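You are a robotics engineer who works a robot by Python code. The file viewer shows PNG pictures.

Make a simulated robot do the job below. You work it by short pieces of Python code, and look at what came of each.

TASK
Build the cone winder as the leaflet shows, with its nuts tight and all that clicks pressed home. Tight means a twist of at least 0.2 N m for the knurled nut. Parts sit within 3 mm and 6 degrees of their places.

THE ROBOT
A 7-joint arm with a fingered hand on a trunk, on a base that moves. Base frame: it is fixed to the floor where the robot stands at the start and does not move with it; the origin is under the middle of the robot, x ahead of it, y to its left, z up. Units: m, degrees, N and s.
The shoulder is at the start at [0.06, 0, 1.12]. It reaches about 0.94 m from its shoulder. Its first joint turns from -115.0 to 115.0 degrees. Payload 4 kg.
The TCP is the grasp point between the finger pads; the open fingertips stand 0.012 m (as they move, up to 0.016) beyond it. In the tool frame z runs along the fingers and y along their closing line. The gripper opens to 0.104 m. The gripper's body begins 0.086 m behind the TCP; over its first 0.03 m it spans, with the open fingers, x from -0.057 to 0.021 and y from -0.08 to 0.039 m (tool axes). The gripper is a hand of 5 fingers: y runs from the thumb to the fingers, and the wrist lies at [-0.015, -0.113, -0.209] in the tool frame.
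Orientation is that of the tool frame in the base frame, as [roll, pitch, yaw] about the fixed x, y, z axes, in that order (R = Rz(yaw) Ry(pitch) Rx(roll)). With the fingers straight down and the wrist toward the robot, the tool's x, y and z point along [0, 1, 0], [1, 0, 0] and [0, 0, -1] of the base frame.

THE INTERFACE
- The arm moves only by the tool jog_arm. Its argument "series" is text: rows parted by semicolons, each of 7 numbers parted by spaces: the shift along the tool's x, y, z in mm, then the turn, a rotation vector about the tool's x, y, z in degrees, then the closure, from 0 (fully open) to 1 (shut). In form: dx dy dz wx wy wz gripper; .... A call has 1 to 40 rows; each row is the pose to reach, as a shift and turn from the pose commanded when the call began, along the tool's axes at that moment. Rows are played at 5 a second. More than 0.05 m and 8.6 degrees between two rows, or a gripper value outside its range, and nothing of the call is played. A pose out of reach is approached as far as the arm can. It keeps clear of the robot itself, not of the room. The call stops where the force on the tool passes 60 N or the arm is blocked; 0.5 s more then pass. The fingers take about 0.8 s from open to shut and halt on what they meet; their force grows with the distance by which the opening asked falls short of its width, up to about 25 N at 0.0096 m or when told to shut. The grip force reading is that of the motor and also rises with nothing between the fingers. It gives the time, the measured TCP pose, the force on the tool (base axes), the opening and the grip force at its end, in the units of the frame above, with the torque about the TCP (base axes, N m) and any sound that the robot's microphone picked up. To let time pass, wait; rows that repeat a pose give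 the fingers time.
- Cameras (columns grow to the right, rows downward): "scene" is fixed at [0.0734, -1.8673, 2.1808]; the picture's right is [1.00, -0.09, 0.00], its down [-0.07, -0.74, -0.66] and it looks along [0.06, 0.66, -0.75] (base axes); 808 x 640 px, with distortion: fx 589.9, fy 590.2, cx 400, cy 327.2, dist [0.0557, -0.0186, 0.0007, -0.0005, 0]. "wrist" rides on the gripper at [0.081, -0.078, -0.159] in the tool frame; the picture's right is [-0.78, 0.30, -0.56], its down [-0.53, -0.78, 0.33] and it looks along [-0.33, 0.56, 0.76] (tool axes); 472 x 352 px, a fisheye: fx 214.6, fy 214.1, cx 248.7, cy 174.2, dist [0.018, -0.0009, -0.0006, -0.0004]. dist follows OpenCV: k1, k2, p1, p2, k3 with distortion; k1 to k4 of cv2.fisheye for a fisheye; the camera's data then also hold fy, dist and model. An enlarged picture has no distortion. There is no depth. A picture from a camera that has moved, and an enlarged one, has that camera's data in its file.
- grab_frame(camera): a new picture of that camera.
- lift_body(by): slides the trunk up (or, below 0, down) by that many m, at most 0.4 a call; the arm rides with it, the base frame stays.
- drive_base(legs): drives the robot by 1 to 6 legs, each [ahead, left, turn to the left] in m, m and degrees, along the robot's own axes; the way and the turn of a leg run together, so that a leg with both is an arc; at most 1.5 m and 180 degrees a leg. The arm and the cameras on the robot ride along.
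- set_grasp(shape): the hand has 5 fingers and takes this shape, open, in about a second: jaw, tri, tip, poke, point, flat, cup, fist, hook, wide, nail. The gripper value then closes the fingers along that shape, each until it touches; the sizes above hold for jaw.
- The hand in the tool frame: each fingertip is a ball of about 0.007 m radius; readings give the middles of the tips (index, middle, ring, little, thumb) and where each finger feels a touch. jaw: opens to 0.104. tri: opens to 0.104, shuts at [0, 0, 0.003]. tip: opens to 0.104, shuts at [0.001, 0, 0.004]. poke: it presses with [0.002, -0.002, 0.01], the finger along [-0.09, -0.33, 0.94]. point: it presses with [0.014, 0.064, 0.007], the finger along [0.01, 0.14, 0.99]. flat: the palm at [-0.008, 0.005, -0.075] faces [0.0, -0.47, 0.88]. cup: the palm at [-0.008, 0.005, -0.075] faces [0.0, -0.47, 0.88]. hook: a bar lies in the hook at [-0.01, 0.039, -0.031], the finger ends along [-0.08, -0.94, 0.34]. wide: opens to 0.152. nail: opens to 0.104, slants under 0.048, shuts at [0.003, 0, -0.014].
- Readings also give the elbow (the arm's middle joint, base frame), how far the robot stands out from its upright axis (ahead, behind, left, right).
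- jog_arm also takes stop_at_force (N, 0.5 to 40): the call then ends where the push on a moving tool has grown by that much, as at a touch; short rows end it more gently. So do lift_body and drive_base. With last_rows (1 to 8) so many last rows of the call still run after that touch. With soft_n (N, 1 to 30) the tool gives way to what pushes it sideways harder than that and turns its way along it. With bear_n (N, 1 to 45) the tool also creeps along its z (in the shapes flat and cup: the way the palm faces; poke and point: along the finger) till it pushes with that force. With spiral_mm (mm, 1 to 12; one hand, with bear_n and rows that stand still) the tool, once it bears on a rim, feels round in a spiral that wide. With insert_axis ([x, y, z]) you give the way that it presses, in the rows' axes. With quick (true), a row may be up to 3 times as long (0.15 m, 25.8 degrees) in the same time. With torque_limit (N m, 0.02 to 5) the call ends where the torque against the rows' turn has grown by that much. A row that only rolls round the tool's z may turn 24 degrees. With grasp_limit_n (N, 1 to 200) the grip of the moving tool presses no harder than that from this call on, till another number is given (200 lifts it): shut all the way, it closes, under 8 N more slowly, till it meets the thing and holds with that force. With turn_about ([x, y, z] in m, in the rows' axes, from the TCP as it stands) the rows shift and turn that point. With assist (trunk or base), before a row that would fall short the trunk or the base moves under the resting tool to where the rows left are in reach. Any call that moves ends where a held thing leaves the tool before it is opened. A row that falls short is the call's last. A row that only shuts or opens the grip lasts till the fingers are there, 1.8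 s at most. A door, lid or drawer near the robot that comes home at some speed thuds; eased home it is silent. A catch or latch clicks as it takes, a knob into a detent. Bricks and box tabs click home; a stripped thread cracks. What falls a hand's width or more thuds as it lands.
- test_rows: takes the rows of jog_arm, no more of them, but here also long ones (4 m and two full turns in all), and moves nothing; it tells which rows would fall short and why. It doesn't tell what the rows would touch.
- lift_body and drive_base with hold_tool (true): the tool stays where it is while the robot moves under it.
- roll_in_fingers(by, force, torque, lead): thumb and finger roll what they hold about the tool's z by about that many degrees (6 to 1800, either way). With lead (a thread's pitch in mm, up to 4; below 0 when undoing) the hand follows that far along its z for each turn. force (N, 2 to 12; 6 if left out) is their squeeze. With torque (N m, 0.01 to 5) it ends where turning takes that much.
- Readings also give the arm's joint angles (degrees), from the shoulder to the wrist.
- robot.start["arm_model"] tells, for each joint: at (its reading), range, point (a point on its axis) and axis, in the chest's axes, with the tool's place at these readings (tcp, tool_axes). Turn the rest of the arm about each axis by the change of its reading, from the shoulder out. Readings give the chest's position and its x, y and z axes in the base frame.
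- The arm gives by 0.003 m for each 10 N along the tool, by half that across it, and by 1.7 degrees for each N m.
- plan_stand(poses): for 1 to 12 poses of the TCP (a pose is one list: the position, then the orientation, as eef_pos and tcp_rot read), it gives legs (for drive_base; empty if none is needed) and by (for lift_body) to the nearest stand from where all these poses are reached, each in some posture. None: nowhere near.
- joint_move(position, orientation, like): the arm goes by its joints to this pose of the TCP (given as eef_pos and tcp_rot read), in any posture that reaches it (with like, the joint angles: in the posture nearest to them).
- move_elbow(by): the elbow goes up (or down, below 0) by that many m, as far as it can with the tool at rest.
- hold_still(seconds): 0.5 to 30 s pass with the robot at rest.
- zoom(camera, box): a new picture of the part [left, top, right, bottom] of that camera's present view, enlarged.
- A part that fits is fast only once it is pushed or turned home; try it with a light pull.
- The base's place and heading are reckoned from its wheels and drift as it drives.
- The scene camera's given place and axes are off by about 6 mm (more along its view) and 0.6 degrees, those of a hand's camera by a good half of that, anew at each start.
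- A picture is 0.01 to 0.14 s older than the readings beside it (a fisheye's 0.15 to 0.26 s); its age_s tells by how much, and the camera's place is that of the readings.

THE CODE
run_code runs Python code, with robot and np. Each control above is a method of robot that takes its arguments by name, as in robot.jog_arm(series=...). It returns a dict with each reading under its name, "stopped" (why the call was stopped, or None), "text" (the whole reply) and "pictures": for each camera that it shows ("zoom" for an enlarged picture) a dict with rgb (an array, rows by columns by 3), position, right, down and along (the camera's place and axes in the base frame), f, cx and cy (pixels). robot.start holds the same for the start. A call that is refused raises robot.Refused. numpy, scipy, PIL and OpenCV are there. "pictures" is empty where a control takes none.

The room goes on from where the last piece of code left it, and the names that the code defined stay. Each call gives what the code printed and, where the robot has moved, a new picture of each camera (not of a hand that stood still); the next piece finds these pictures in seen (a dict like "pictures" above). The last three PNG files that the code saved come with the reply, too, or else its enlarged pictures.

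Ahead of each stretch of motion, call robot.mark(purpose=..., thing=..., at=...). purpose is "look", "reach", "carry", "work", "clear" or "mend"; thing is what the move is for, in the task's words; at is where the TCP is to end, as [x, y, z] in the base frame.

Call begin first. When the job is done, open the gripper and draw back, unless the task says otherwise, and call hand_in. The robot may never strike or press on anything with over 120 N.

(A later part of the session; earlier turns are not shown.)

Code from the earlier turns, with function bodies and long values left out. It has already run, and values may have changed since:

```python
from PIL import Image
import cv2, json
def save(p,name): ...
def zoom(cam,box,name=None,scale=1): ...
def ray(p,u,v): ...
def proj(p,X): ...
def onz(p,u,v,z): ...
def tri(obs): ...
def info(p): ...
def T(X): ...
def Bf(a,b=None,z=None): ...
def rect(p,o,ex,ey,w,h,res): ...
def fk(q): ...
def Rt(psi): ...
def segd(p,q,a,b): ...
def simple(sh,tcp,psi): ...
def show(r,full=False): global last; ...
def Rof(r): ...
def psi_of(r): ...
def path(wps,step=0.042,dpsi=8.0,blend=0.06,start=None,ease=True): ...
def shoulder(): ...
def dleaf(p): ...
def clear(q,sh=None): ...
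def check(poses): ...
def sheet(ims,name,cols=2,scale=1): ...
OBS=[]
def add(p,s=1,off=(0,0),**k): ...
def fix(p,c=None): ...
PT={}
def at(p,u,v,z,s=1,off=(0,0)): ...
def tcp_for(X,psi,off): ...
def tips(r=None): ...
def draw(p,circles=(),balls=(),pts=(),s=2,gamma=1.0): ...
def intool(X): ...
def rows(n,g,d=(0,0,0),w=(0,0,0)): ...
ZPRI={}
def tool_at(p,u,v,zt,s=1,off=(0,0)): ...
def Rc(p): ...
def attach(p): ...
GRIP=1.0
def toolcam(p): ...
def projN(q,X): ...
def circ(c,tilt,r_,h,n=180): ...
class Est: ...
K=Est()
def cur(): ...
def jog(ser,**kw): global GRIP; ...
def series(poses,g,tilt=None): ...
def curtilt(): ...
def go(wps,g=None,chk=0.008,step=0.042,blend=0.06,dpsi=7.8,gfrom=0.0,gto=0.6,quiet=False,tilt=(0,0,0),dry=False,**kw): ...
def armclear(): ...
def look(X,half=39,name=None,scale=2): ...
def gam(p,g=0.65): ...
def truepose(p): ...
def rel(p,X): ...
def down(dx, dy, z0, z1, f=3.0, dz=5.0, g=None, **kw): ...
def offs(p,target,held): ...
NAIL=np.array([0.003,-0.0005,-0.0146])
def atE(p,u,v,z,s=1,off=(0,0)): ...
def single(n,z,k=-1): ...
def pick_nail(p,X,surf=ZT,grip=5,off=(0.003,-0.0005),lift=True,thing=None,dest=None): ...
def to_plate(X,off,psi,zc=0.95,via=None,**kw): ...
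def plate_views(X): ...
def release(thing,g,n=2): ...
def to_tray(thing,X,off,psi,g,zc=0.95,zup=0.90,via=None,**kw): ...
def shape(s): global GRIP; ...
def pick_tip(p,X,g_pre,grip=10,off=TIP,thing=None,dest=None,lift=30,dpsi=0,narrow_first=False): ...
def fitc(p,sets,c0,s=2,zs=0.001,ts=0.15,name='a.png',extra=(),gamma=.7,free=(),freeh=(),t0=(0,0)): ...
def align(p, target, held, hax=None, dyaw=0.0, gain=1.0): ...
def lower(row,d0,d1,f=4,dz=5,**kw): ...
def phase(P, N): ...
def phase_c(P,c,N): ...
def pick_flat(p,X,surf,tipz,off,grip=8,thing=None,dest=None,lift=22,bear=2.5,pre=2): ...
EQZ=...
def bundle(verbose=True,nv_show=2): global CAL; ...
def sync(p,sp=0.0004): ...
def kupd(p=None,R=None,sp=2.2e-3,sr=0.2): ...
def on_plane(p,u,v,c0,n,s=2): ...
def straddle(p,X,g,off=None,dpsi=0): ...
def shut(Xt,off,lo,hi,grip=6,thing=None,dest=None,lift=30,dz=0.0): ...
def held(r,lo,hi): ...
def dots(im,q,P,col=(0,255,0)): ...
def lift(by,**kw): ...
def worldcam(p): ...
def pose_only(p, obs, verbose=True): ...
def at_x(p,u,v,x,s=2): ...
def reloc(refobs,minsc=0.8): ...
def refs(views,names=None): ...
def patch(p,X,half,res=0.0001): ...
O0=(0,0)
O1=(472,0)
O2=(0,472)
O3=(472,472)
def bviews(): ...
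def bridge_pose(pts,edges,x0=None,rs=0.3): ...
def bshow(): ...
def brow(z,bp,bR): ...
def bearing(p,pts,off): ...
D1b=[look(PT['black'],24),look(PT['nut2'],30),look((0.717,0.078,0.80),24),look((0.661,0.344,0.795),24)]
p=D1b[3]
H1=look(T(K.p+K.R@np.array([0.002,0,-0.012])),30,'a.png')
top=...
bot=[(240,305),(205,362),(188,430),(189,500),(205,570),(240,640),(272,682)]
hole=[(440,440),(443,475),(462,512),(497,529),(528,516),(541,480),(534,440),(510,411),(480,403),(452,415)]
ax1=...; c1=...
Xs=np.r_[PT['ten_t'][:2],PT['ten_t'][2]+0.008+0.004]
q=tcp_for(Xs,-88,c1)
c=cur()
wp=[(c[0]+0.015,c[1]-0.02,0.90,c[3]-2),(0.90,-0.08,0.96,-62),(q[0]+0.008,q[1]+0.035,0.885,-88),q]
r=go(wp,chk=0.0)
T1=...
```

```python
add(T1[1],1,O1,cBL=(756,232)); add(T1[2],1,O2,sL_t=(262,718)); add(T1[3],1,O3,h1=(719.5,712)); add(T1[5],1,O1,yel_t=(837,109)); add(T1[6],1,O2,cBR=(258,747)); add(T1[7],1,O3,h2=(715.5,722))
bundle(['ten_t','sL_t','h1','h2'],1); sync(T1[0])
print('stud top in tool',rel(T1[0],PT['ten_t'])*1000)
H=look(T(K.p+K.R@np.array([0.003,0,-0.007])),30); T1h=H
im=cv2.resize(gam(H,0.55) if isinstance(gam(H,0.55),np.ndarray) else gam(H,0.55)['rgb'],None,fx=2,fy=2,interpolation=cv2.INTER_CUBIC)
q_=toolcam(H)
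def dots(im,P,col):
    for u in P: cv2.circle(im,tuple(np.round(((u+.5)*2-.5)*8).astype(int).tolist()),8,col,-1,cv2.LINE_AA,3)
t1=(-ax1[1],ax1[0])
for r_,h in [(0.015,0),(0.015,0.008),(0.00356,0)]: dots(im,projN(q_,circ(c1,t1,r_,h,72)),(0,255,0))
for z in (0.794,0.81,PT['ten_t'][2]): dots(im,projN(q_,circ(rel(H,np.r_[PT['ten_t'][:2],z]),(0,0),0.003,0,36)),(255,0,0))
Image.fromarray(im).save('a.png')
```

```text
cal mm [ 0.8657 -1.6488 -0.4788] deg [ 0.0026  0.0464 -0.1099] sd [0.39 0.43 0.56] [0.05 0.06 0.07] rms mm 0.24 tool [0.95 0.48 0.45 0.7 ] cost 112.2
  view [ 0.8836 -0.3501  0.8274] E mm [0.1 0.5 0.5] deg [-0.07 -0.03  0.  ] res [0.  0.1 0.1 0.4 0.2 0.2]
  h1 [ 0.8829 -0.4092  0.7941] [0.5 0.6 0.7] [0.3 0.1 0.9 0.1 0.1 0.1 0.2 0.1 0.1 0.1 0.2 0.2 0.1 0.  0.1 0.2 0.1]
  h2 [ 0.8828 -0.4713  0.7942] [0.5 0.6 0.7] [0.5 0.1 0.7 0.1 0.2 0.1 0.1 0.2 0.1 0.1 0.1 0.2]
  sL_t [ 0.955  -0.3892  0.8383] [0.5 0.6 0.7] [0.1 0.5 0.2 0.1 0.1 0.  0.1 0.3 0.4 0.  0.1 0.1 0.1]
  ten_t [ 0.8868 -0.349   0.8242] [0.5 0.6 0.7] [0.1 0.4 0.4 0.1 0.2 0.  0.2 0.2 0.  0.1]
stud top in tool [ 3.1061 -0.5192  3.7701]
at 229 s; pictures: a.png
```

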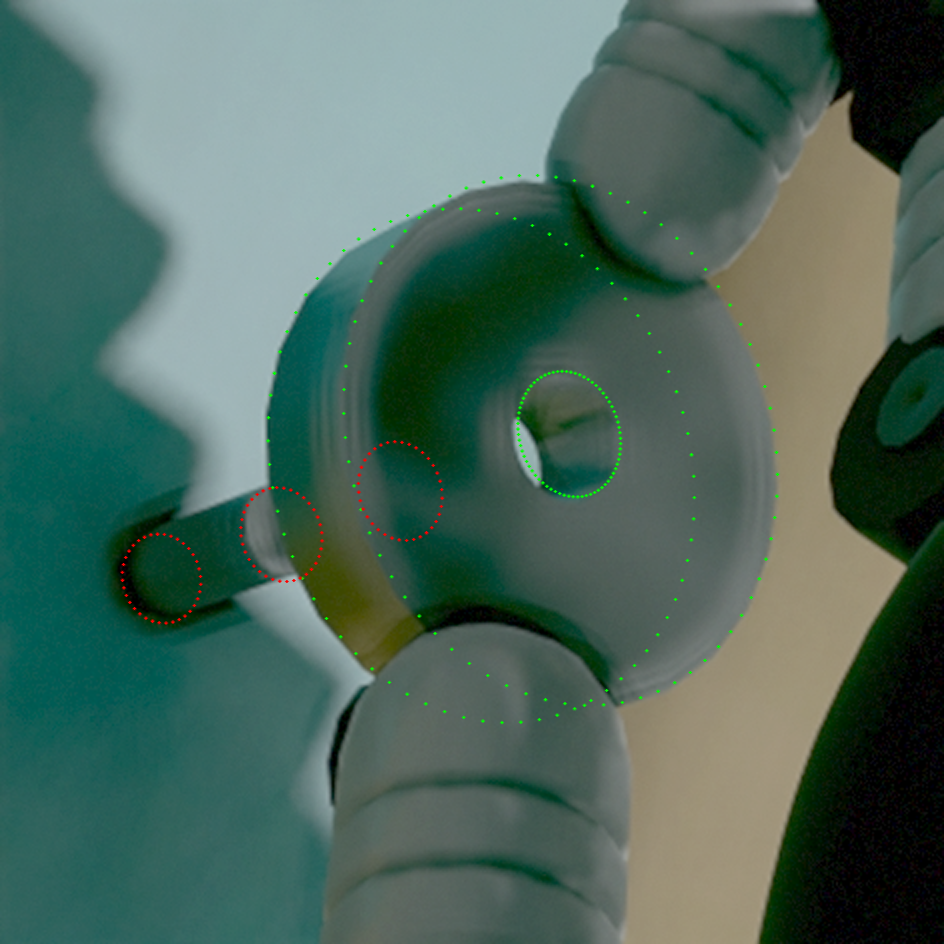

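```python
hb=c1+ax1*0.008+np.array([0.0001,-0.0002,0])
row=align(T1[0],PT['ten_t'],hb)
r=lower(row,-3,31,f=4,dz=5); print(tips(),r.get('touch'))
z=reloc(refs(T1),0.45); print('disc bottom at',T(truepose(z)[0]+truepose(z)[1]@hb))
look(T(K.p+K.R@np.array([0.003,0,-0.01])),30,'a.png')
```

```text
gap 9.7 row at entry -0.01 0.22 9.69 0.00 0.00 0.00 1.0000
t 230.7 T [ 0.8836 -0.35    0.8046] psi -87.9 zax [-0.002 -0.002] F [0.8 0.7 0. ] M [ 0.    0.06 -0.03] op 0.0225 gf 5.0 stop stopped in row 6: the force on the tool changed by as much as was asked; the commanded pose now lies on the row's line, as far along as the tool got
   est [  0.8837  -0.3499   0.8044 -87.9271] innov mm [-0.1 -0.1 17.3]
(array([ 0.0027,  0.0181, -0.0144]), array([ 0.0021, -0.0206, -0.0136]), array([ 0.0024, -0.0012, -0.014 ])) [[0.0027, 0.0143, -0.0132], None, None, None, [0.0016, -0.0153, -0.0142]]
   lost cBR 0.93
   pose E mm [-0.2 -0.  -2.8] deg [-0.01 -0.01 -0.02] {'cBL': 0.01, 'sL_t': 0.06, 'h1': 0.1, 'yel_t': 0.26, 'h2': 0.25}
disc bottom at [ 0.8865 -0.3507  0.8068]
at 231 s; pictures: scene, wrist, a.png
```

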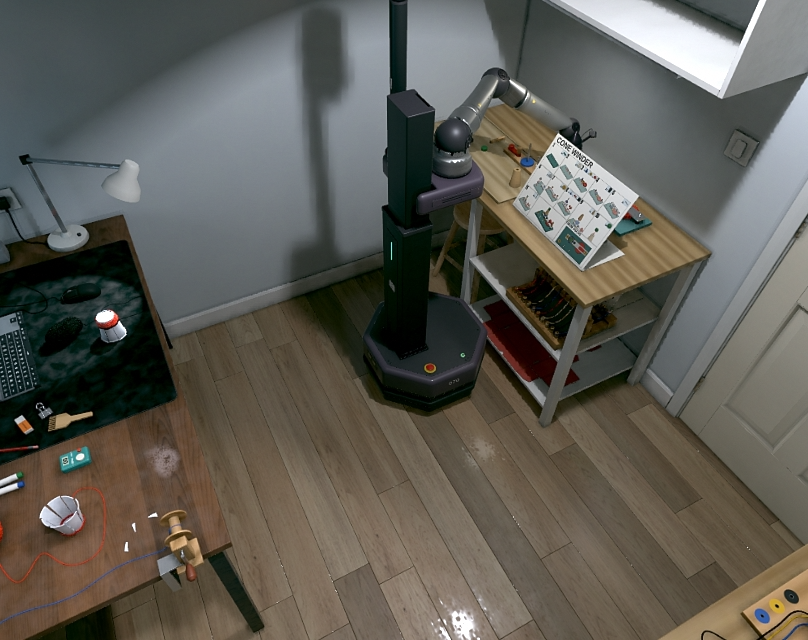

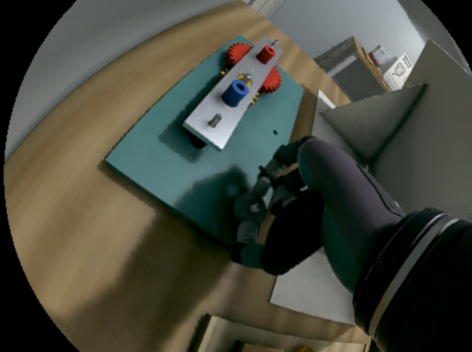

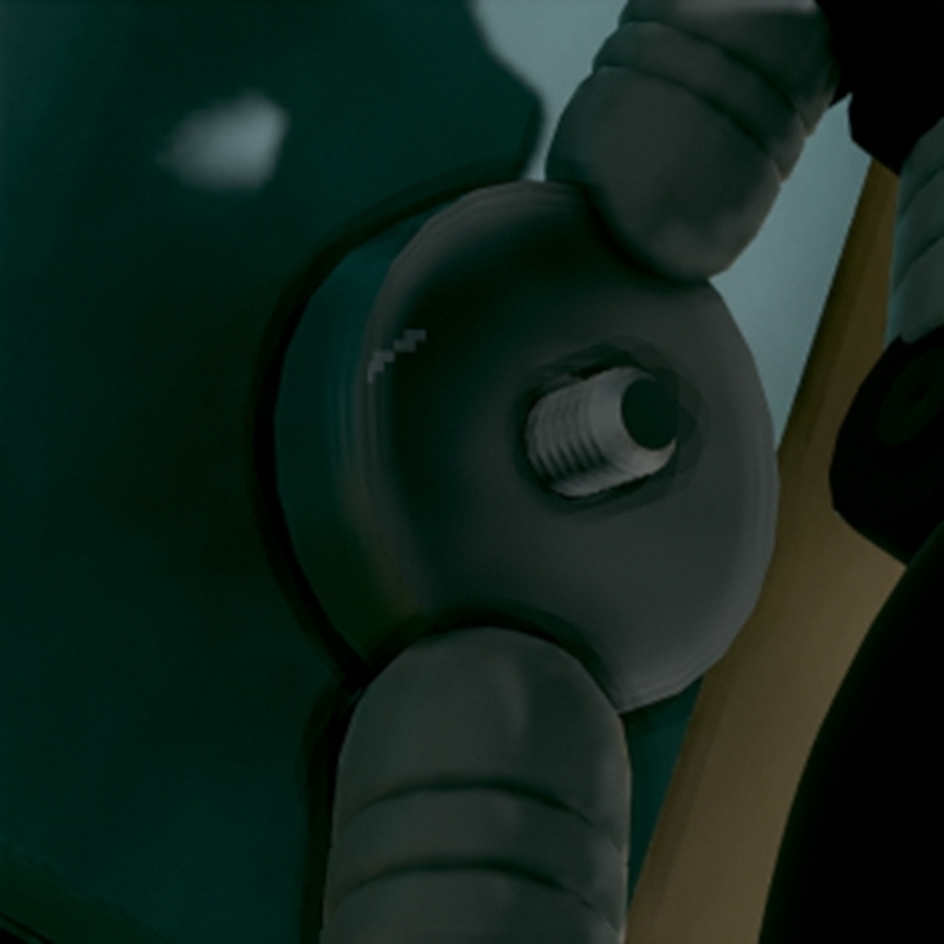

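```python
row=align(z,np.r_[PT['ten_t'][:2]+[0,-0.0003],0.7942],hb)
r=jog('; '.join(row(d) for d in (-10,-6,-2,0.5)),stop_at_force=7); print(tips(),r.get('touch'),r.get('mean force'))
z=reloc(refs(T1,['cBL','sL_t','h1','yel_t','h2']),0.45); print('disc bottom at',T(truepose(z)[0]+truepose(z)[1]@hb))
look(T(K.p+K.R@np.array([0.003,0,-0.01])),30,'a.png')
```

```text
gap 12.6 row at entry 0.40 -1.40 12.61 0.00 0.00 0.00 1.0000
t 232.5 T [ 0.8829 -0.3491  0.7908] psi -87.9 zax [-0.002 -0.002] F [-0.3 -1.6 -0.2] M [ 0.02 -0.03 -0.02] op 0.0225 gf 4.4 stop None
   est [  0.8837  -0.3501   0.7879 -88.0418] innov mm [-0.8  1.1  3. ]
(array([ 0.0027,  0.0181, -0.0144]), array([ 0.0002, -0.0207, -0.0136]), array([ 0.0015, -0.0013, -0.014 ])) [[0.0016, 0.0128, -0.013], None, None, None, [0.0017, -0.0146, -0.0136]] None
   pose E mm [-0.2 -1.3 -1.2] deg [-0.01 -0.01 -0.04] {'cBL': 0.02, 'sL_t': 0.06, 'h1': 0.06, 'yel_t': 0.33, 'h2': 0.16}
disc bottom at [ 0.8872 -0.3494  0.7955]
at 233 s; pictures: scene, wrist, a.png
```

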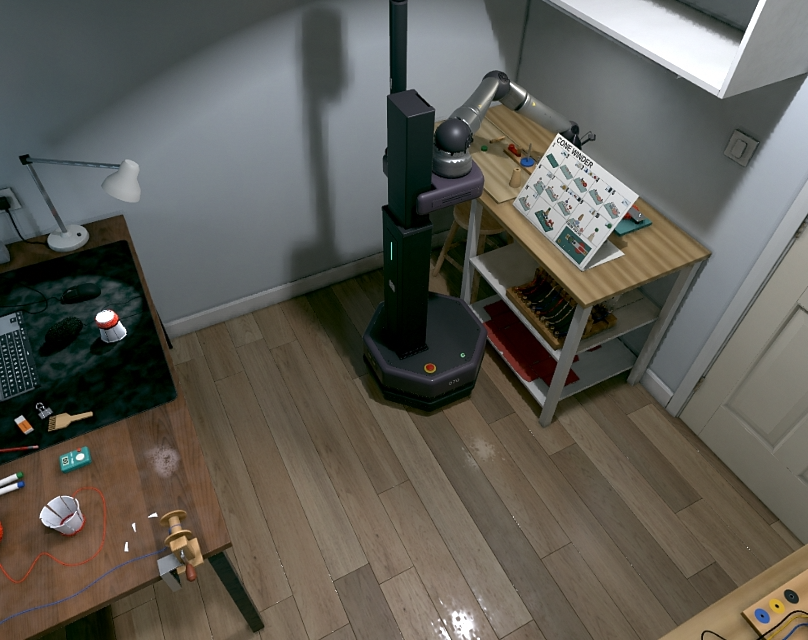

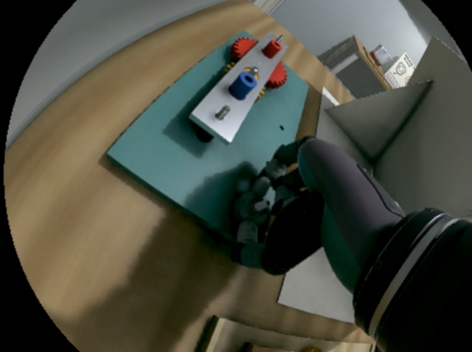

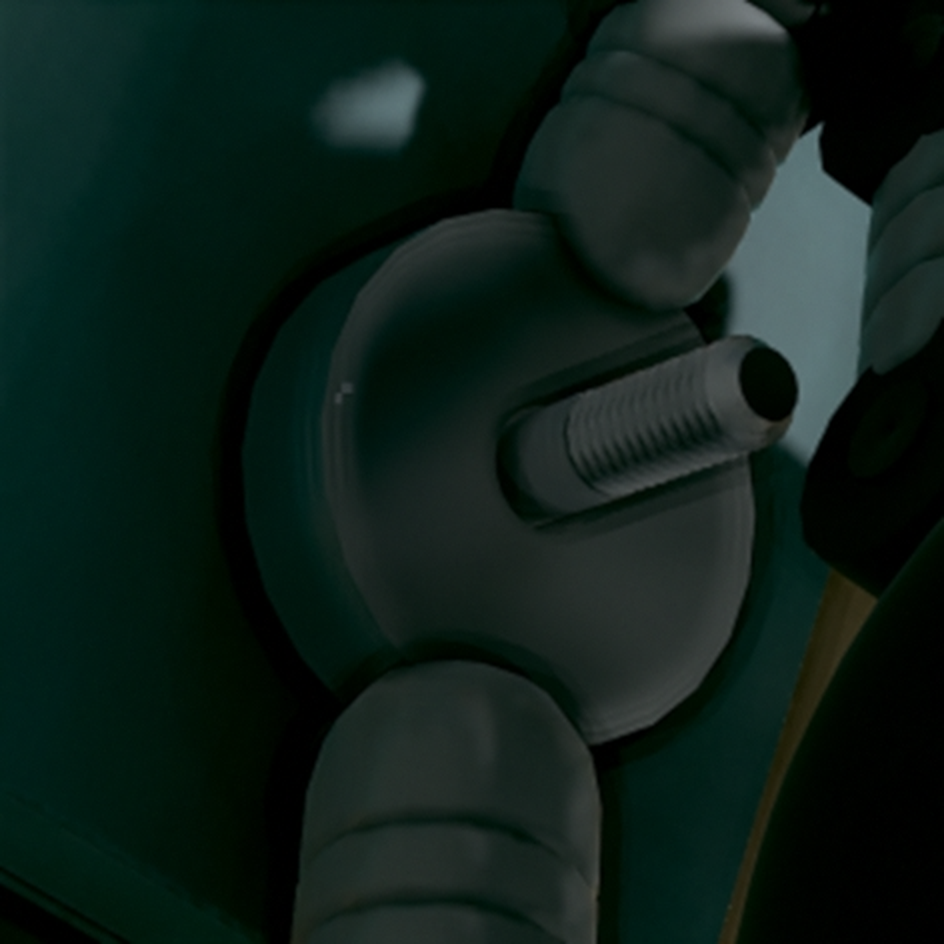

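```python
r=release('steel disc',0.625)
OBS[:]=[(p,('disc2_old' if n=='disc2' else n),u,v) for p,n,u,v in OBS]; ZPRI['disc2_old']=ZPRI.pop('disc2'); EQZ[-1]=['disc1','disc2_old']
q=cur(); X=np.r_[PT['disc1'][:2],0.7865]; NB=np.array([0.0016,-0.0003,-0.0073]); q2=tcp_for(X,66,NB); q2[2]+=0.028
robot.mark(purpose='reach',thing='steel disc',at=Bf(tcp_for(X,66,NB)[:3]).tolist())
wp=[(q[0],q[1],0.885,q[3]),(0.89,-0.10,0.96,-55),(q2[0]+0.035,q2[1]-0.05,0.885,62),q2]
r=go(wp,g=0.625,chk=-0.012)
D2=[look(PT['disc1'],24),look(PT['black'],24),look(PT['nut2'],24),look(PT['green'],24)]
sheet([gam(p,.7) for p in D2],'a.png'); print(tips())
```

```text
t 234.2 T [ 0.8841 -0.3488  0.793 ] psi -87.9 zax [-0.002 -0.002] F [-0.  -0.3  1.2] M [-0.03  0.01 -0.02] op 0.0404 gf 0.1 stop None
   est [  0.8841  -0.3502   0.7897 -88.0109] innov mm [0.  1.5 3.4]
rows 27 min leaf/back/left/cup/reach [ 0.025  0.09  -0.008  0.111  0.081] [ 0  0 26  4 26]
t 240.4 T [0.5959 0.3366 0.8106] psi 65.7 zax [0.001 0.002] F [-1.1  0.4 -1. ] M [-0.01  0.02  0.  ] op 0.0404 gf 0.1 stop None
   est [ 0.5964  0.3365  0.8085 65.8437] innov mm [-0.7  0.2  3.4]
   q [-62.7, 74.8, 3.9, 57.3, -9.2, 10.7, 5.1] elbow [ 0.4604 -0.0167  1.2555] ideal [ 0.4514 -0.0073  1.2517] armclear 0.422
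(array([ 0.0002,  0.0268, -0.0139]), array([ 0.001 , -0.0276, -0.015 ]), array([ 0.0006, -0.0004, -0.0144]))
at 240 s; pictures: scene, wrist, a.png
```

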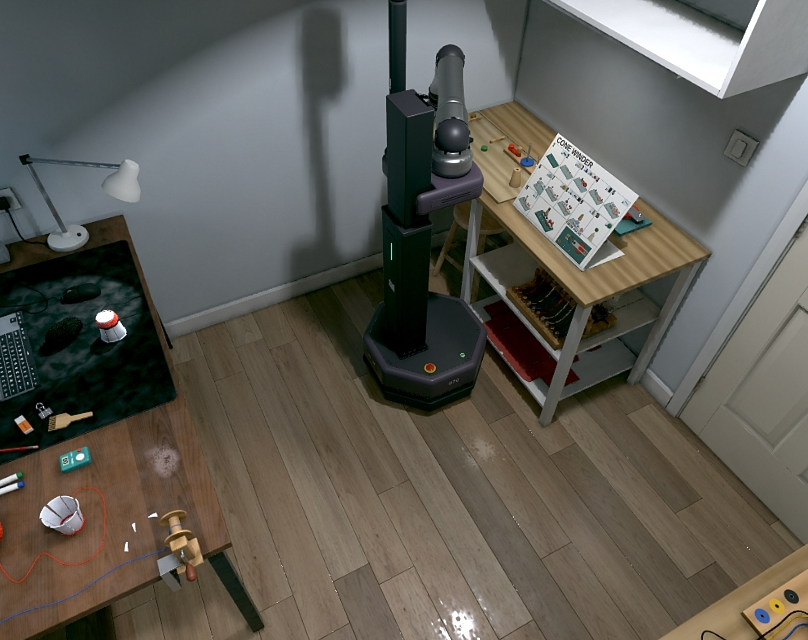

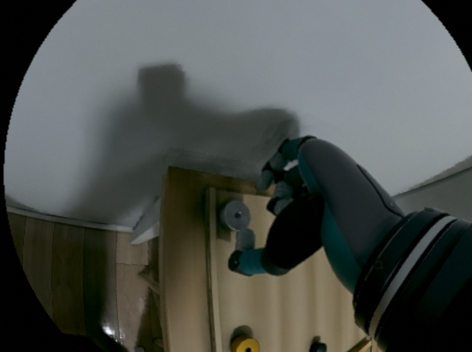

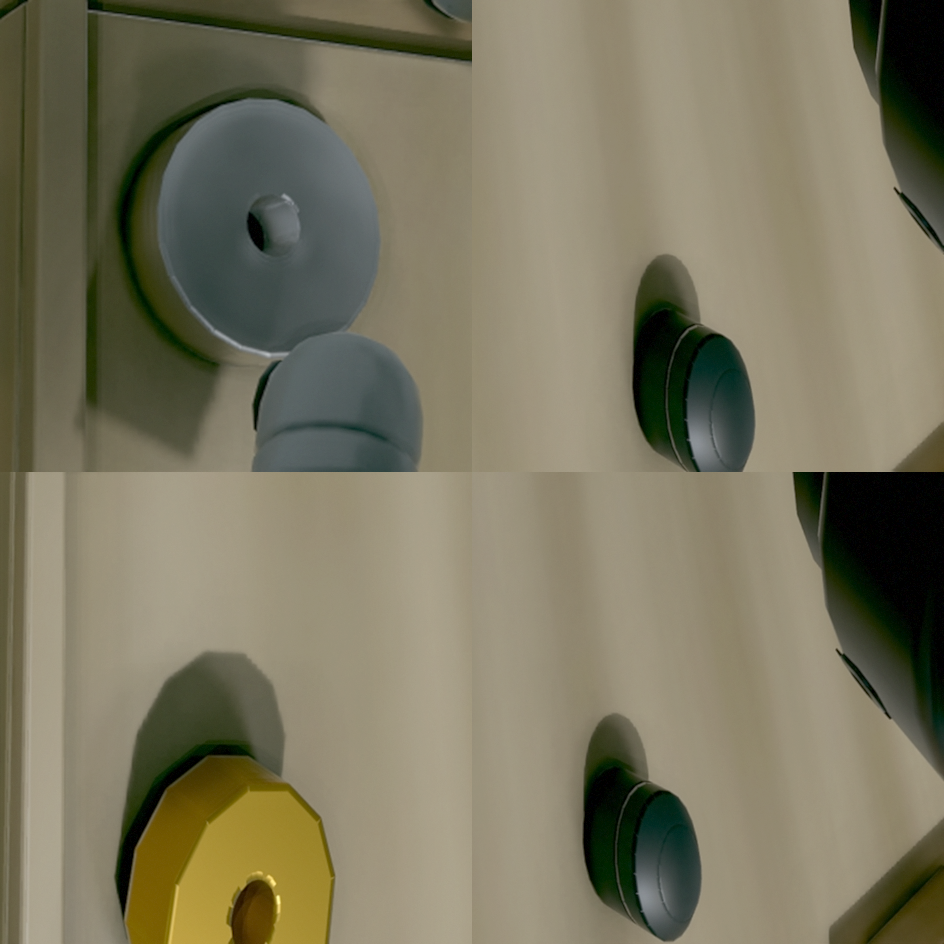

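```python
add(D2[0],1,O0,disc1=(273,226)); add(D2[2],1,O2,nut2=(255,912)); add(D2[3],1,O3,black=(678,866))
bundle(['disc1','black','nut2'],1); sync(D2[0]); X=rel(D2[0],PT['disc1']); print(X*1000)
pts=[(250,98),(285,102),(320,121),(350,152),(371,192),(380,235),(375,280),(358,316),(270,357),(232,345),(200,322),(175,285),(160,240),(159,195),(169,155),(190,122),(220,103)]
c,ax=fitc(D2[0],[(0.015,0,pts)],X,s=1,zs=0.002,ts=0.015)
```

```text
cal mm [ 0.9281 -1.5501 -0.4726] deg [ 0.0287  0.0324 -0.0995] sd [0.38 0.42 0.55] [0.05 0.06 0.07] rms mm 0.24 tool [0.96 0.48 0.47 0.7 ] cost 119.6
  view [0.5973 0.3371 0.8104] E mm [-1.3 -0.1 -0.4] deg [-0.03 -0.02 -0.06] res [0.1 0.3 0.6]
  black [0.7023 0.1634 0.8019] [0.6 0.5 0.7] [0.6 0.1 0.2 0.6]
  disc1 [0.5954 0.3367 0.7943] [0.7 0.6 0.7] [0.3 0.1 0.1 0.1]
  nut2 [0.5959 0.2052 0.8007] [0.6 0.5 0.6] [0.2 0.  0.3]
[ 0.3761 -0.5172 15.6611]
centre mm [ 1.68 -1.52 13.01] axis [-0.001 -0.03   1.   ] rms px 0.77 r,h [(15.0, 0.0)]
at 240 s; pictures: a.png
```

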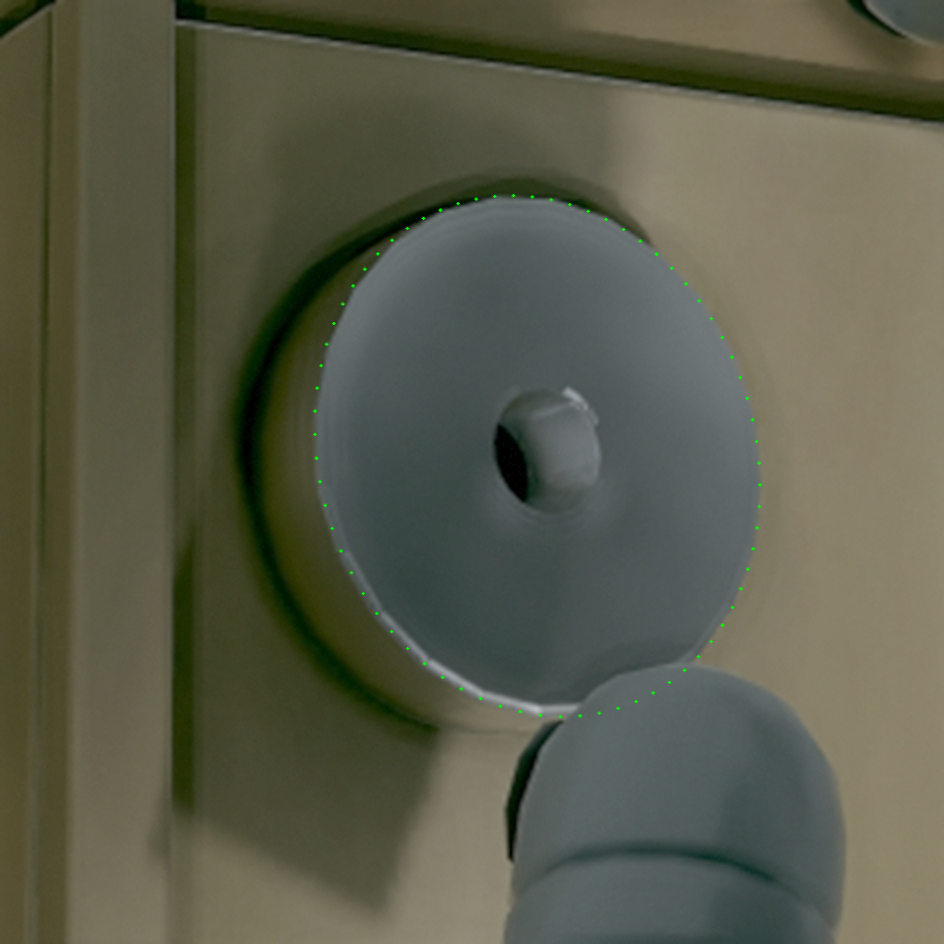

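```python
g=GRIP
jog('; '.join('-0.7 -0.6 %.1f 0 0 0 %.4f'%(z,g) for z in (11,21,25.5)))
r=jog(rows(3,g)+'; '+rows(2,1.0),bear_n=3,grasp_limit_n=5); print(tips(),r.get('touch'),r.get('mean force'))
if held(r,0.026,0.036):
    robot.mark(purpose='carry',thing='steel disc',at=Bf(tcp_for((0.887,-0.349,0.810),-88,NAIL)[:3]).tolist())
    r=jog('0 0 -6 0 0 0 1; 0 0 -14 0 0 0 1; 0 0 -22 0 0 0 1'); print(tips(),r.get('touch'),held(r,0.026,0.036))
H2=look(T(K.p+K.R@np.array([0.002,0,-0.012])),30,'a.png')
```

```text
t 241.3 T [0.5972 0.3357 0.7862] psi 65.7 zax [0.001 0.002] F [ 1.  -0.3 -0.1] M [-0.02 -0.01  0.  ] op 0.0404 gf 0.2 stop None
   est [ 0.5964  0.3362  0.7845 65.6679] innov mm [ 0.8 -0.5  1.7]
t 244.0 T [0.597  0.3358 0.7799] psi 65.8 zax [0.001 0.003] F [-1.6 -0.5  3.3] M [ 0.04 -0.01  0.02] op 0.0243 gf 4.4 stop None
   est [ 0.5965  0.3361  0.78   65.7613] innov mm [ 0.6 -0.4 -4.6]
(array([ 0.003 ,  0.018 , -0.0139]), array([ 0.0024, -0.0212, -0.0156]), array([ 0.0027, -0.0016, -0.0147])) [[0.002, 0.0129, -0.0111], None, None, None, [-0.0004, -0.0156, -0.012]] [-0.09, -0.23, 1.69]
t 245.2 T [0.5973 0.3353 0.8001] psi 65.7 zax [0.001 0.002] F [-0.  -0.3 -0.2] M [-0.02 -0.    0.01] op 0.024 gf 4.7 stop None
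   est [ 0.5965  0.336   0.801  65.7344] innov mm [ 0.8 -0.7 -1.9]
(array([ 0.0025,  0.0179, -0.0142]), array([ 0.0024, -0.0212, -0.0156]), array([ 0.0024, -0.0017, -0.0149])) [[0.0023, 0.0133, -0.0138], None, None, None, [0.0011, -0.0141, -0.0124]] True
at 245 s; pictures: scene, wrist, a.png
```

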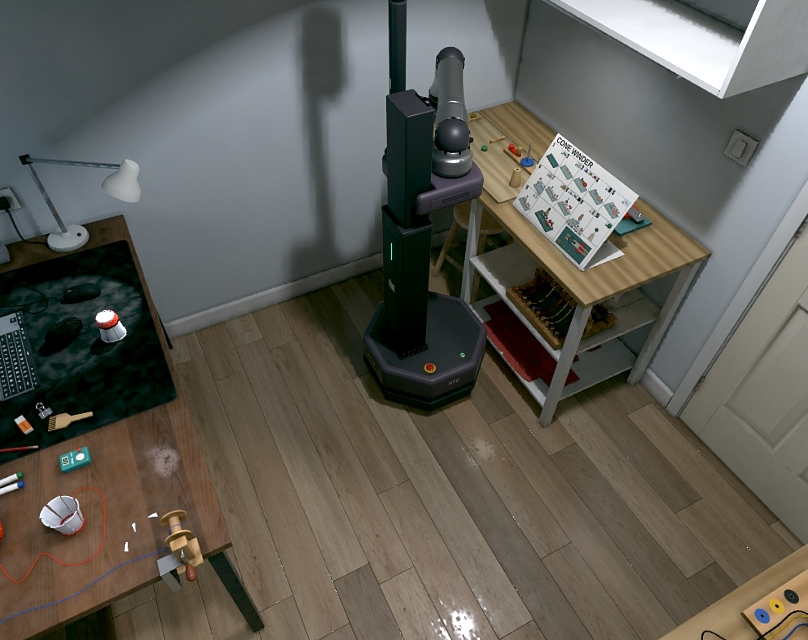

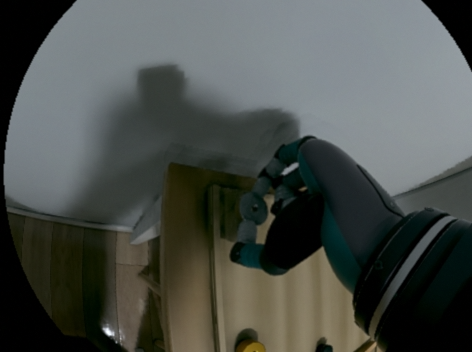

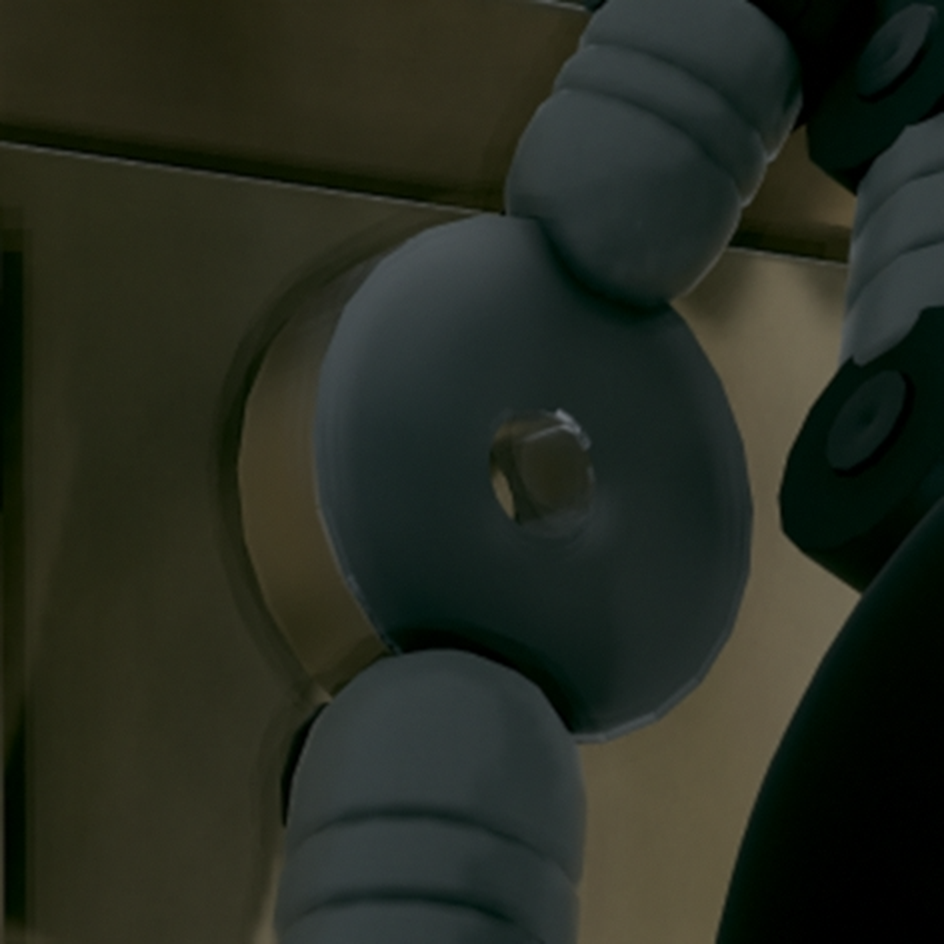

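```python
top=[(480,213),(430,228),(382,260),(345,310),(322,370),(316,440),(322,510),(343,570),(372,625),(600,742),(655,722),(700,682),(732,628),(750,565),(752,505),(743,435),(722,375),(692,325)]
bot=[(275,338),(250,390),(238,465),(245,535),(266,605),(300,660)]
hole=[(490,455),(496,495),(518,527),(552,538),(582,520),(594,485),(586,445),(562,417),(530,410),(502,425)]
c2,ax2=fitc(H2,[(0.015,0,top),(0.015,0.008,bot),(0.00356,0,hole)],np.array([0.002,-0.001,-0.0139]),s=2,zs=0.001,name=None)
OBS[:]=[(p,('disc1_old' if n=='disc1' else n),u,v) for p,n,u,v in OBS]; EQZ[-1]=['disc1_old','disc2_old']
Xs=np.r_[PT['ten_t'][:2],PT['ten_t'][2]+0.008+0.005]
q=tcp_for(Xs,-88,c2); c=cur()
wp=[(c[0]+0.015,c[1]-0.02,0.90,c[3]-2),(0.89,-0.07,0.96,-58),(q[0]+0.008,q[1]+0.035,0.885,-88),q]
r=go(wp,chk=-0.012); print(tips(),r.get('touch'))
z=reloc(refs(T1),0.45); print('stud top in tool',rel(z,PT['ten_t'])*1000)
def dots(im,P,col):
    for u in P: cv2.circle(im,tuple(np.round(((u+.5)*2-.5)*8).astype(int).tolist()),8,col,-1,cv2.LINE_AA,3)
def overlay(c,ax,circs,world=(),pz=None,half=30,g=0.6,name='a.png',zc=0.004):
    H=look(T(K.p+K.R@(np.array(c)+[0,0,zc])),half); im=cv2.resize((255*(H['rgb']/255.)**g).astype(np.uint8),None,fx=2,fy=2,interpolation=cv2.INTER_CUBIC); q_=toolcam(H)
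    for r_,h in circs: dots(im,projN(q_,circ(np.array(c),(-ax[1],ax[0]),r_,h,60)),(0,255,0))
    for X,r_ in world: dots(im,projN(q_,circ(rel(pz,X),(0,0),r_,0,30)),(255,0,0))
    Image.fromarray(im).save(name); return H
H=overlay(c2,ax2,[(0.015,0),(0.015,0.008),(0.00356,0)],[(PT['ten_t'],0.003),(np.r_[PT['ten_t'][:2],0.8022],0.015)],z)
```

```text
centre mm [  1.98  -0.84 -14.88] axis [0.002 0.001 1.   ] rms px 0.52 r,h [(15.0, 0.0), (15.0, 8.0), (3.56, 0.0)]
rows 27 min leaf/back/left/cup/reach [ 0.032  0.084 -0.003  0.115  0.087] [26 24  0 21  0]
t 251.2 T [ 0.8891 -0.3516  0.8258] psi -87.6 zax [-0.002  0.002] F [ 0.   0.6 -0.1] M [-0.01 -0.04  0.  ] op 0.0227 gf 4.7 stop None
   est [  0.8866  -0.3506   0.8239 -87.794 ] innov mm [ 4.3 -1.7  3.6]
   q [-35.2, 82.2, -53.7, 67.8, 22.9, 51.4, 89.1] elbow [ 0.5893 -0.1158  1.2074] ideal [ 0.6298 -0.2707  1.2881] armclear 0.045
(array([ 0.003 ,  0.0178, -0.0139]), array([ 0.0017, -0.0204, -0.0137]), array([ 0.0024, -0.0013, -0.0138])) [[0.0005, 0.0131, -0.0121], None, None, None, [0.0016, -0.015, -0.0136]]
   pose E mm [-0.3 -1.3 -0.2] deg [-0.1  -0.02  0.03] {'cBL': 0.11, 'sL_t': 0.11, 'h1': 0.11, 'yel_t': 0.33, 'cBR': 0.34, 'h2': 0.21}
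stud top in tool [-2.0979 -2.8457  0.2994]
at 251 s; pictures: scene, wrist, a.png
```

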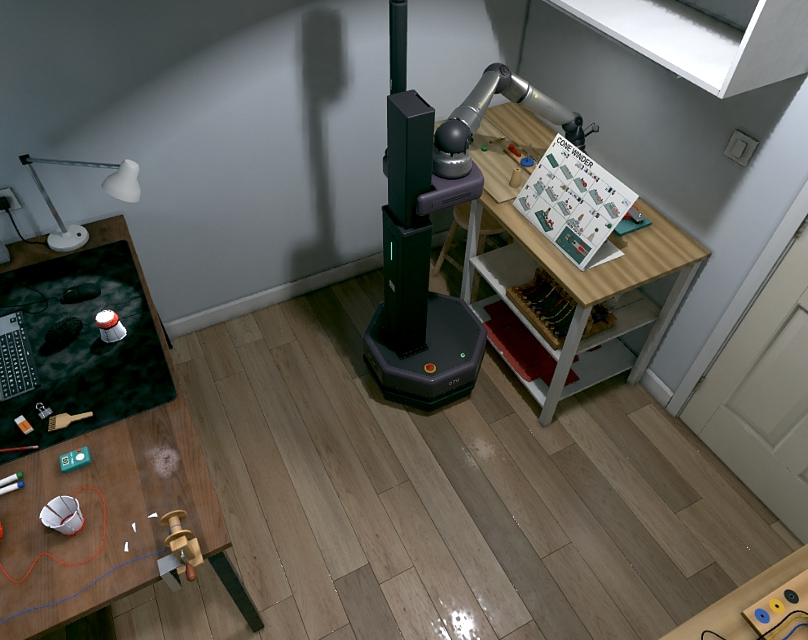

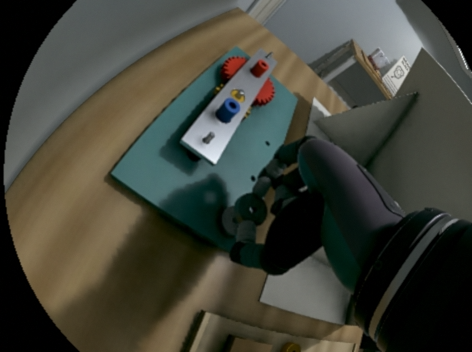

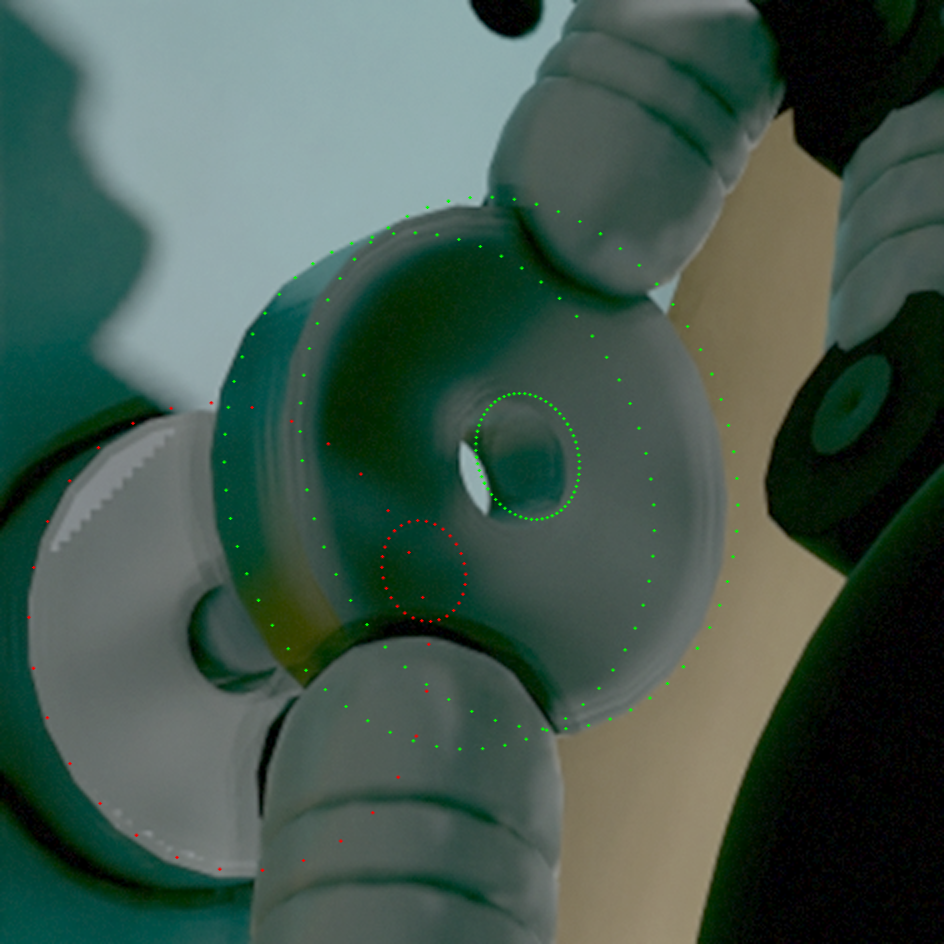

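```python
top=[(455,207),(400,222),(350,255),(315,300),(293,360),(287,430),(293,500),(315,565),(338,610),(600,722),(655,690),(695,635),(718,575),(726,505),(718,435),(698,370),(668,315)]
bot=[(270,302),(235,350),(217,410),(212,470),(222,550),(250,615),(285,668)]
c2,ax2=fitc(H,[(0.015,0,top),(0.015,0.008,bot)],np.array([0.002,-0.001,-0.0139]),s=2,zs=0.001,name=None)
hb=c2+ax2*0.008
row=align(z,PT['ten_t'],hb)
r=jog(row(-4.5)+'; '+row(-2.5))
z=reloc(refs(T1),0.45); print('stud top in tool',rel(z,PT['ten_t'])*1000,'held',hb*1000)
```

```text
centre mm [  2.05  -1.05 -13.82] axis [-0.011  0.005  1.   ] rms px 0.65 r,h [(15.0, 0.0), (15.0, 8.0)]
gap 6.1 row at entry -4.06 -1.84 6.12 0.00 0.00 0.00 1.0000
t 252.1 T [ 0.8838 -0.3503  0.8213] psi -87.6 zax [-0.002  0.002] F [-0.1  0.6 -0.2] M [-0.   -0.01  0.  ] op 0.0227 gf 4.8 stop None
   est [  0.8848  -0.3501   0.8208 -87.6759] innov mm [-1.  -0.2  0.5]
   pose E mm [-1.3  0.3 -1.3] deg [-0.06 -0.03 -0.03] {'cBL': 0.06, 'sL_t': 0.11, 'h1': 0.13, 'yel_t': 0.32, 'cBR': 0.21, 'h2': 0.13}
stud top in tool [ 2.4437 -0.0405 -4.8303] held [ 1.9651 -1.0093 -5.8253]
at 252 s; pictures: scene, wrist, 562_zoom.png, 563_zoom.png, 564_zoom.png
```

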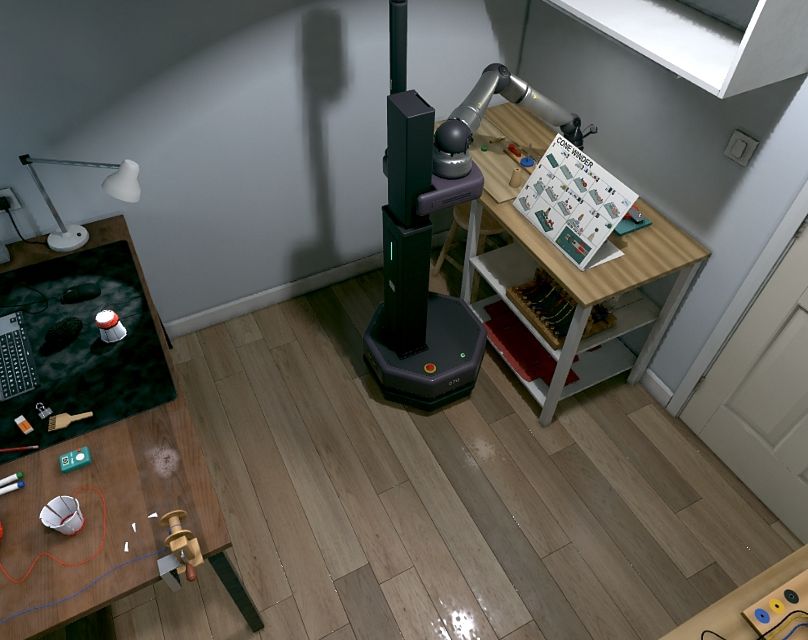

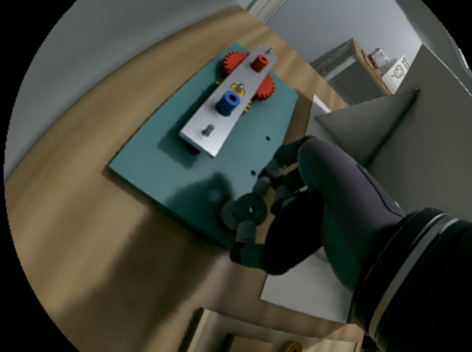

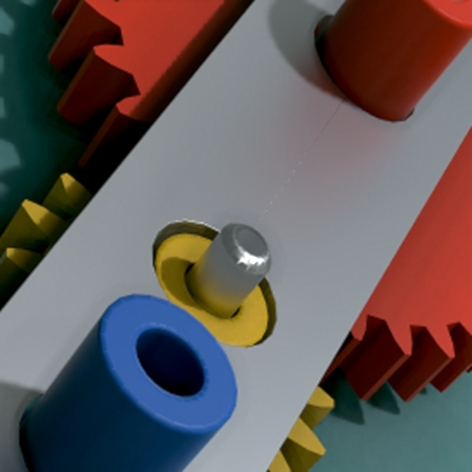

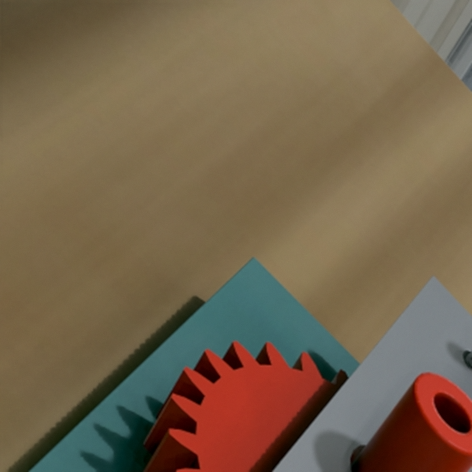

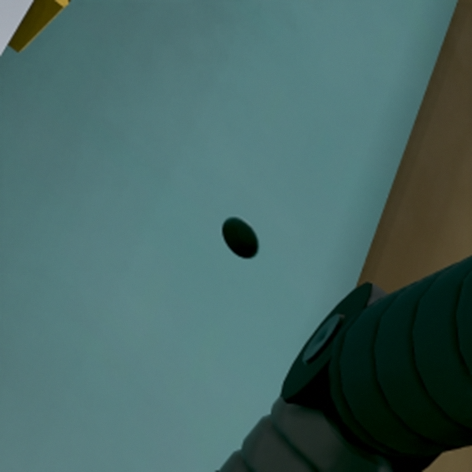

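```python
ser='0.45 0.8 0.2 0 0 0 1; 0.45 0.8 3 0 0 0 1; '+'; '.join('0.45 0.5 %.1f 0 0 0 1'%d for d in (8,13,18,21.5,23.5))
r=jog(ser,stop_at_force=7); print(tips(),r.get('touch'))
z=reloc(refs(T1,['cBL','sL_t','h1','yel_t','h2']),0.45); print('disc bottom at',T(truepose(z)[0]+truepose(z)[1]@hb))
H=overlay(c2,ax2,[(0.015,0),(0.015,0.008)],[(PT['ten_t'],0.002),(np.r_[PT['ten_t'][:2],0.7942],0.015)],z)
```

```text
t 254.2 T [ 0.884  -0.3474  0.7965] psi -87.6 zax [ 0. -0.] F [-2.9  1.8  3.5] M [-0.05 -0.05 -0.01] op 0.013 gf 4.9 stop None
   est [  0.8847  -0.3496   0.7958 -87.6741] innov mm [-0.8  2.3  0.7]
(array([ 0.0028,  0.0118, -0.0144]), array([ 0.0019, -0.016 , -0.0153]), array([ 0.0024, -0.0021, -0.0148])) [[0.0043, 0.0131, -0.0143], [-0.0068, 0.0119, -0.0272], None, None, [0.0027, -0.0095, -0.0159]]
   pose E mm [-1.1 -0.7 -1.8] deg [-0.02  0.02 -0.03] {'cBL': 0.04, 'sL_t': 0.17, 'h1': 0.14, 'yel_t': 0.22, 'h2': 0.16}
disc bottom at [ 0.8858 -0.3463  0.8006]
at 254 s; pictures: scene, wrist, a.png
```

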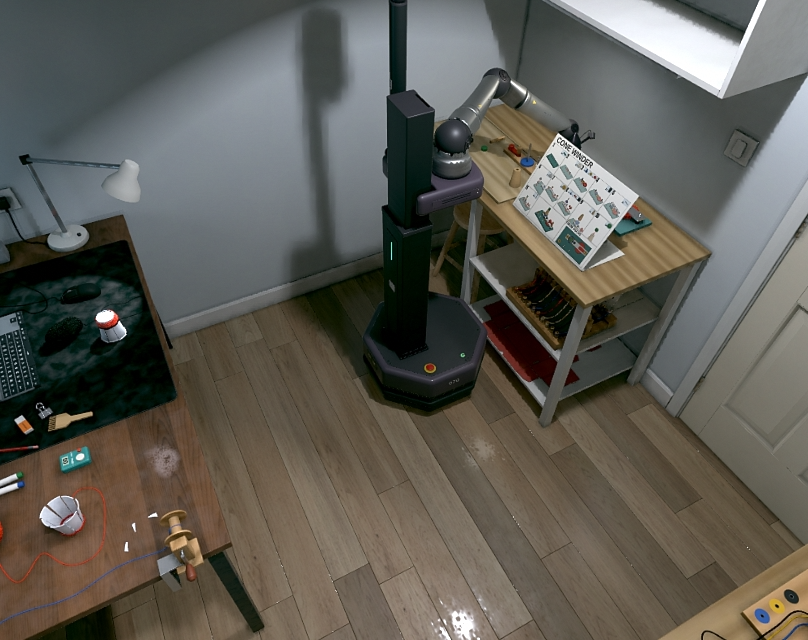

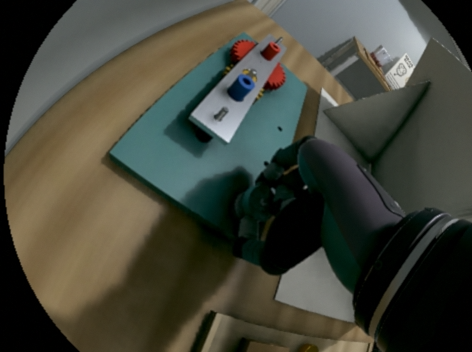

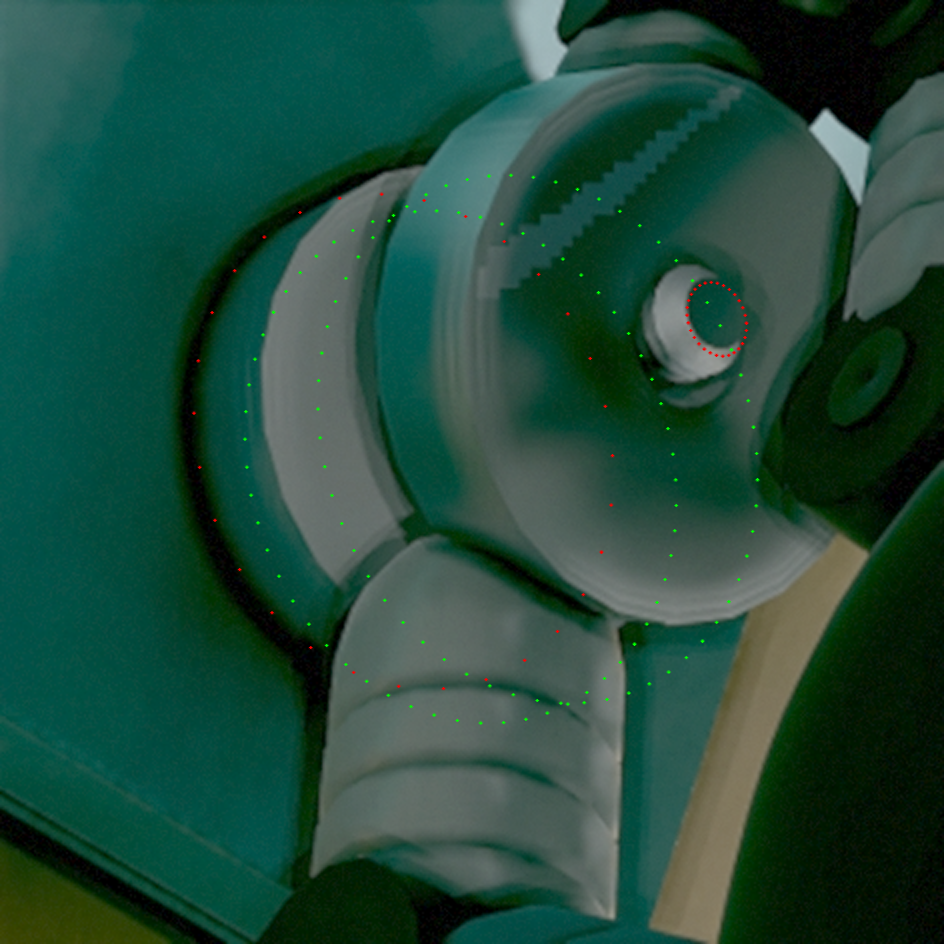

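```python
robot.mark(purpose='clear',thing='steel disc',at=Bf(0.885,-0.349,0.80).tolist())
r=jog('0.3 0.8 -0.8 0 0 0 0.84; 0.6 1.6 -1.5 0 0 0 0.78; 0.6 2 -2 0 0 0 0.72; 0.6 2 -2 0 0 0 0.66; 0.6 2 -2 0 0 0 0.60; 0.6 2 -2 0 0 0 0.58'); print(tips(),r.get('touch'),r.get('sound'))
z=reloc(refs(T1,['cBL','sL_t','h1','yel_t','h2']),0.45)
H=overlay(c2,ax2,[],[(PT['ten_t'],0.002),(np.r_[PT['ten_t'][:2],0.7942],0.015),(np.r_[PT['ten_t'][:2],0.8102],0.015)],z)
```

```text
t 256.2 T [ 0.8844 -0.3493  0.7978] psi -87.6 zax [-0.002  0.002] F [ 1.  -0.7  0.4] M [-0.02  0.03  0.02] op 0.0425 gf 0.1 stop None
   est [  0.8845  -0.3494   0.7968 -87.6839] innov mm [-0.1  0.2  1. ]
(array([ 0.001 ,  0.0286, -0.014 ]), array([ 0.0023, -0.0288, -0.0145]), array([ 0.0016, -0.0001, -0.0143])) None None
   lost h1 0.39
   pose E mm [-1.5 -1.1 -1.3] deg [-0.03  0.02  0.01] {'cBL': 0.05, 'sL_t': 0.1, 'yel_t': 0.35, 'h2': 0.14}
at 256 s; pictures: scene, wrist, a.png
```

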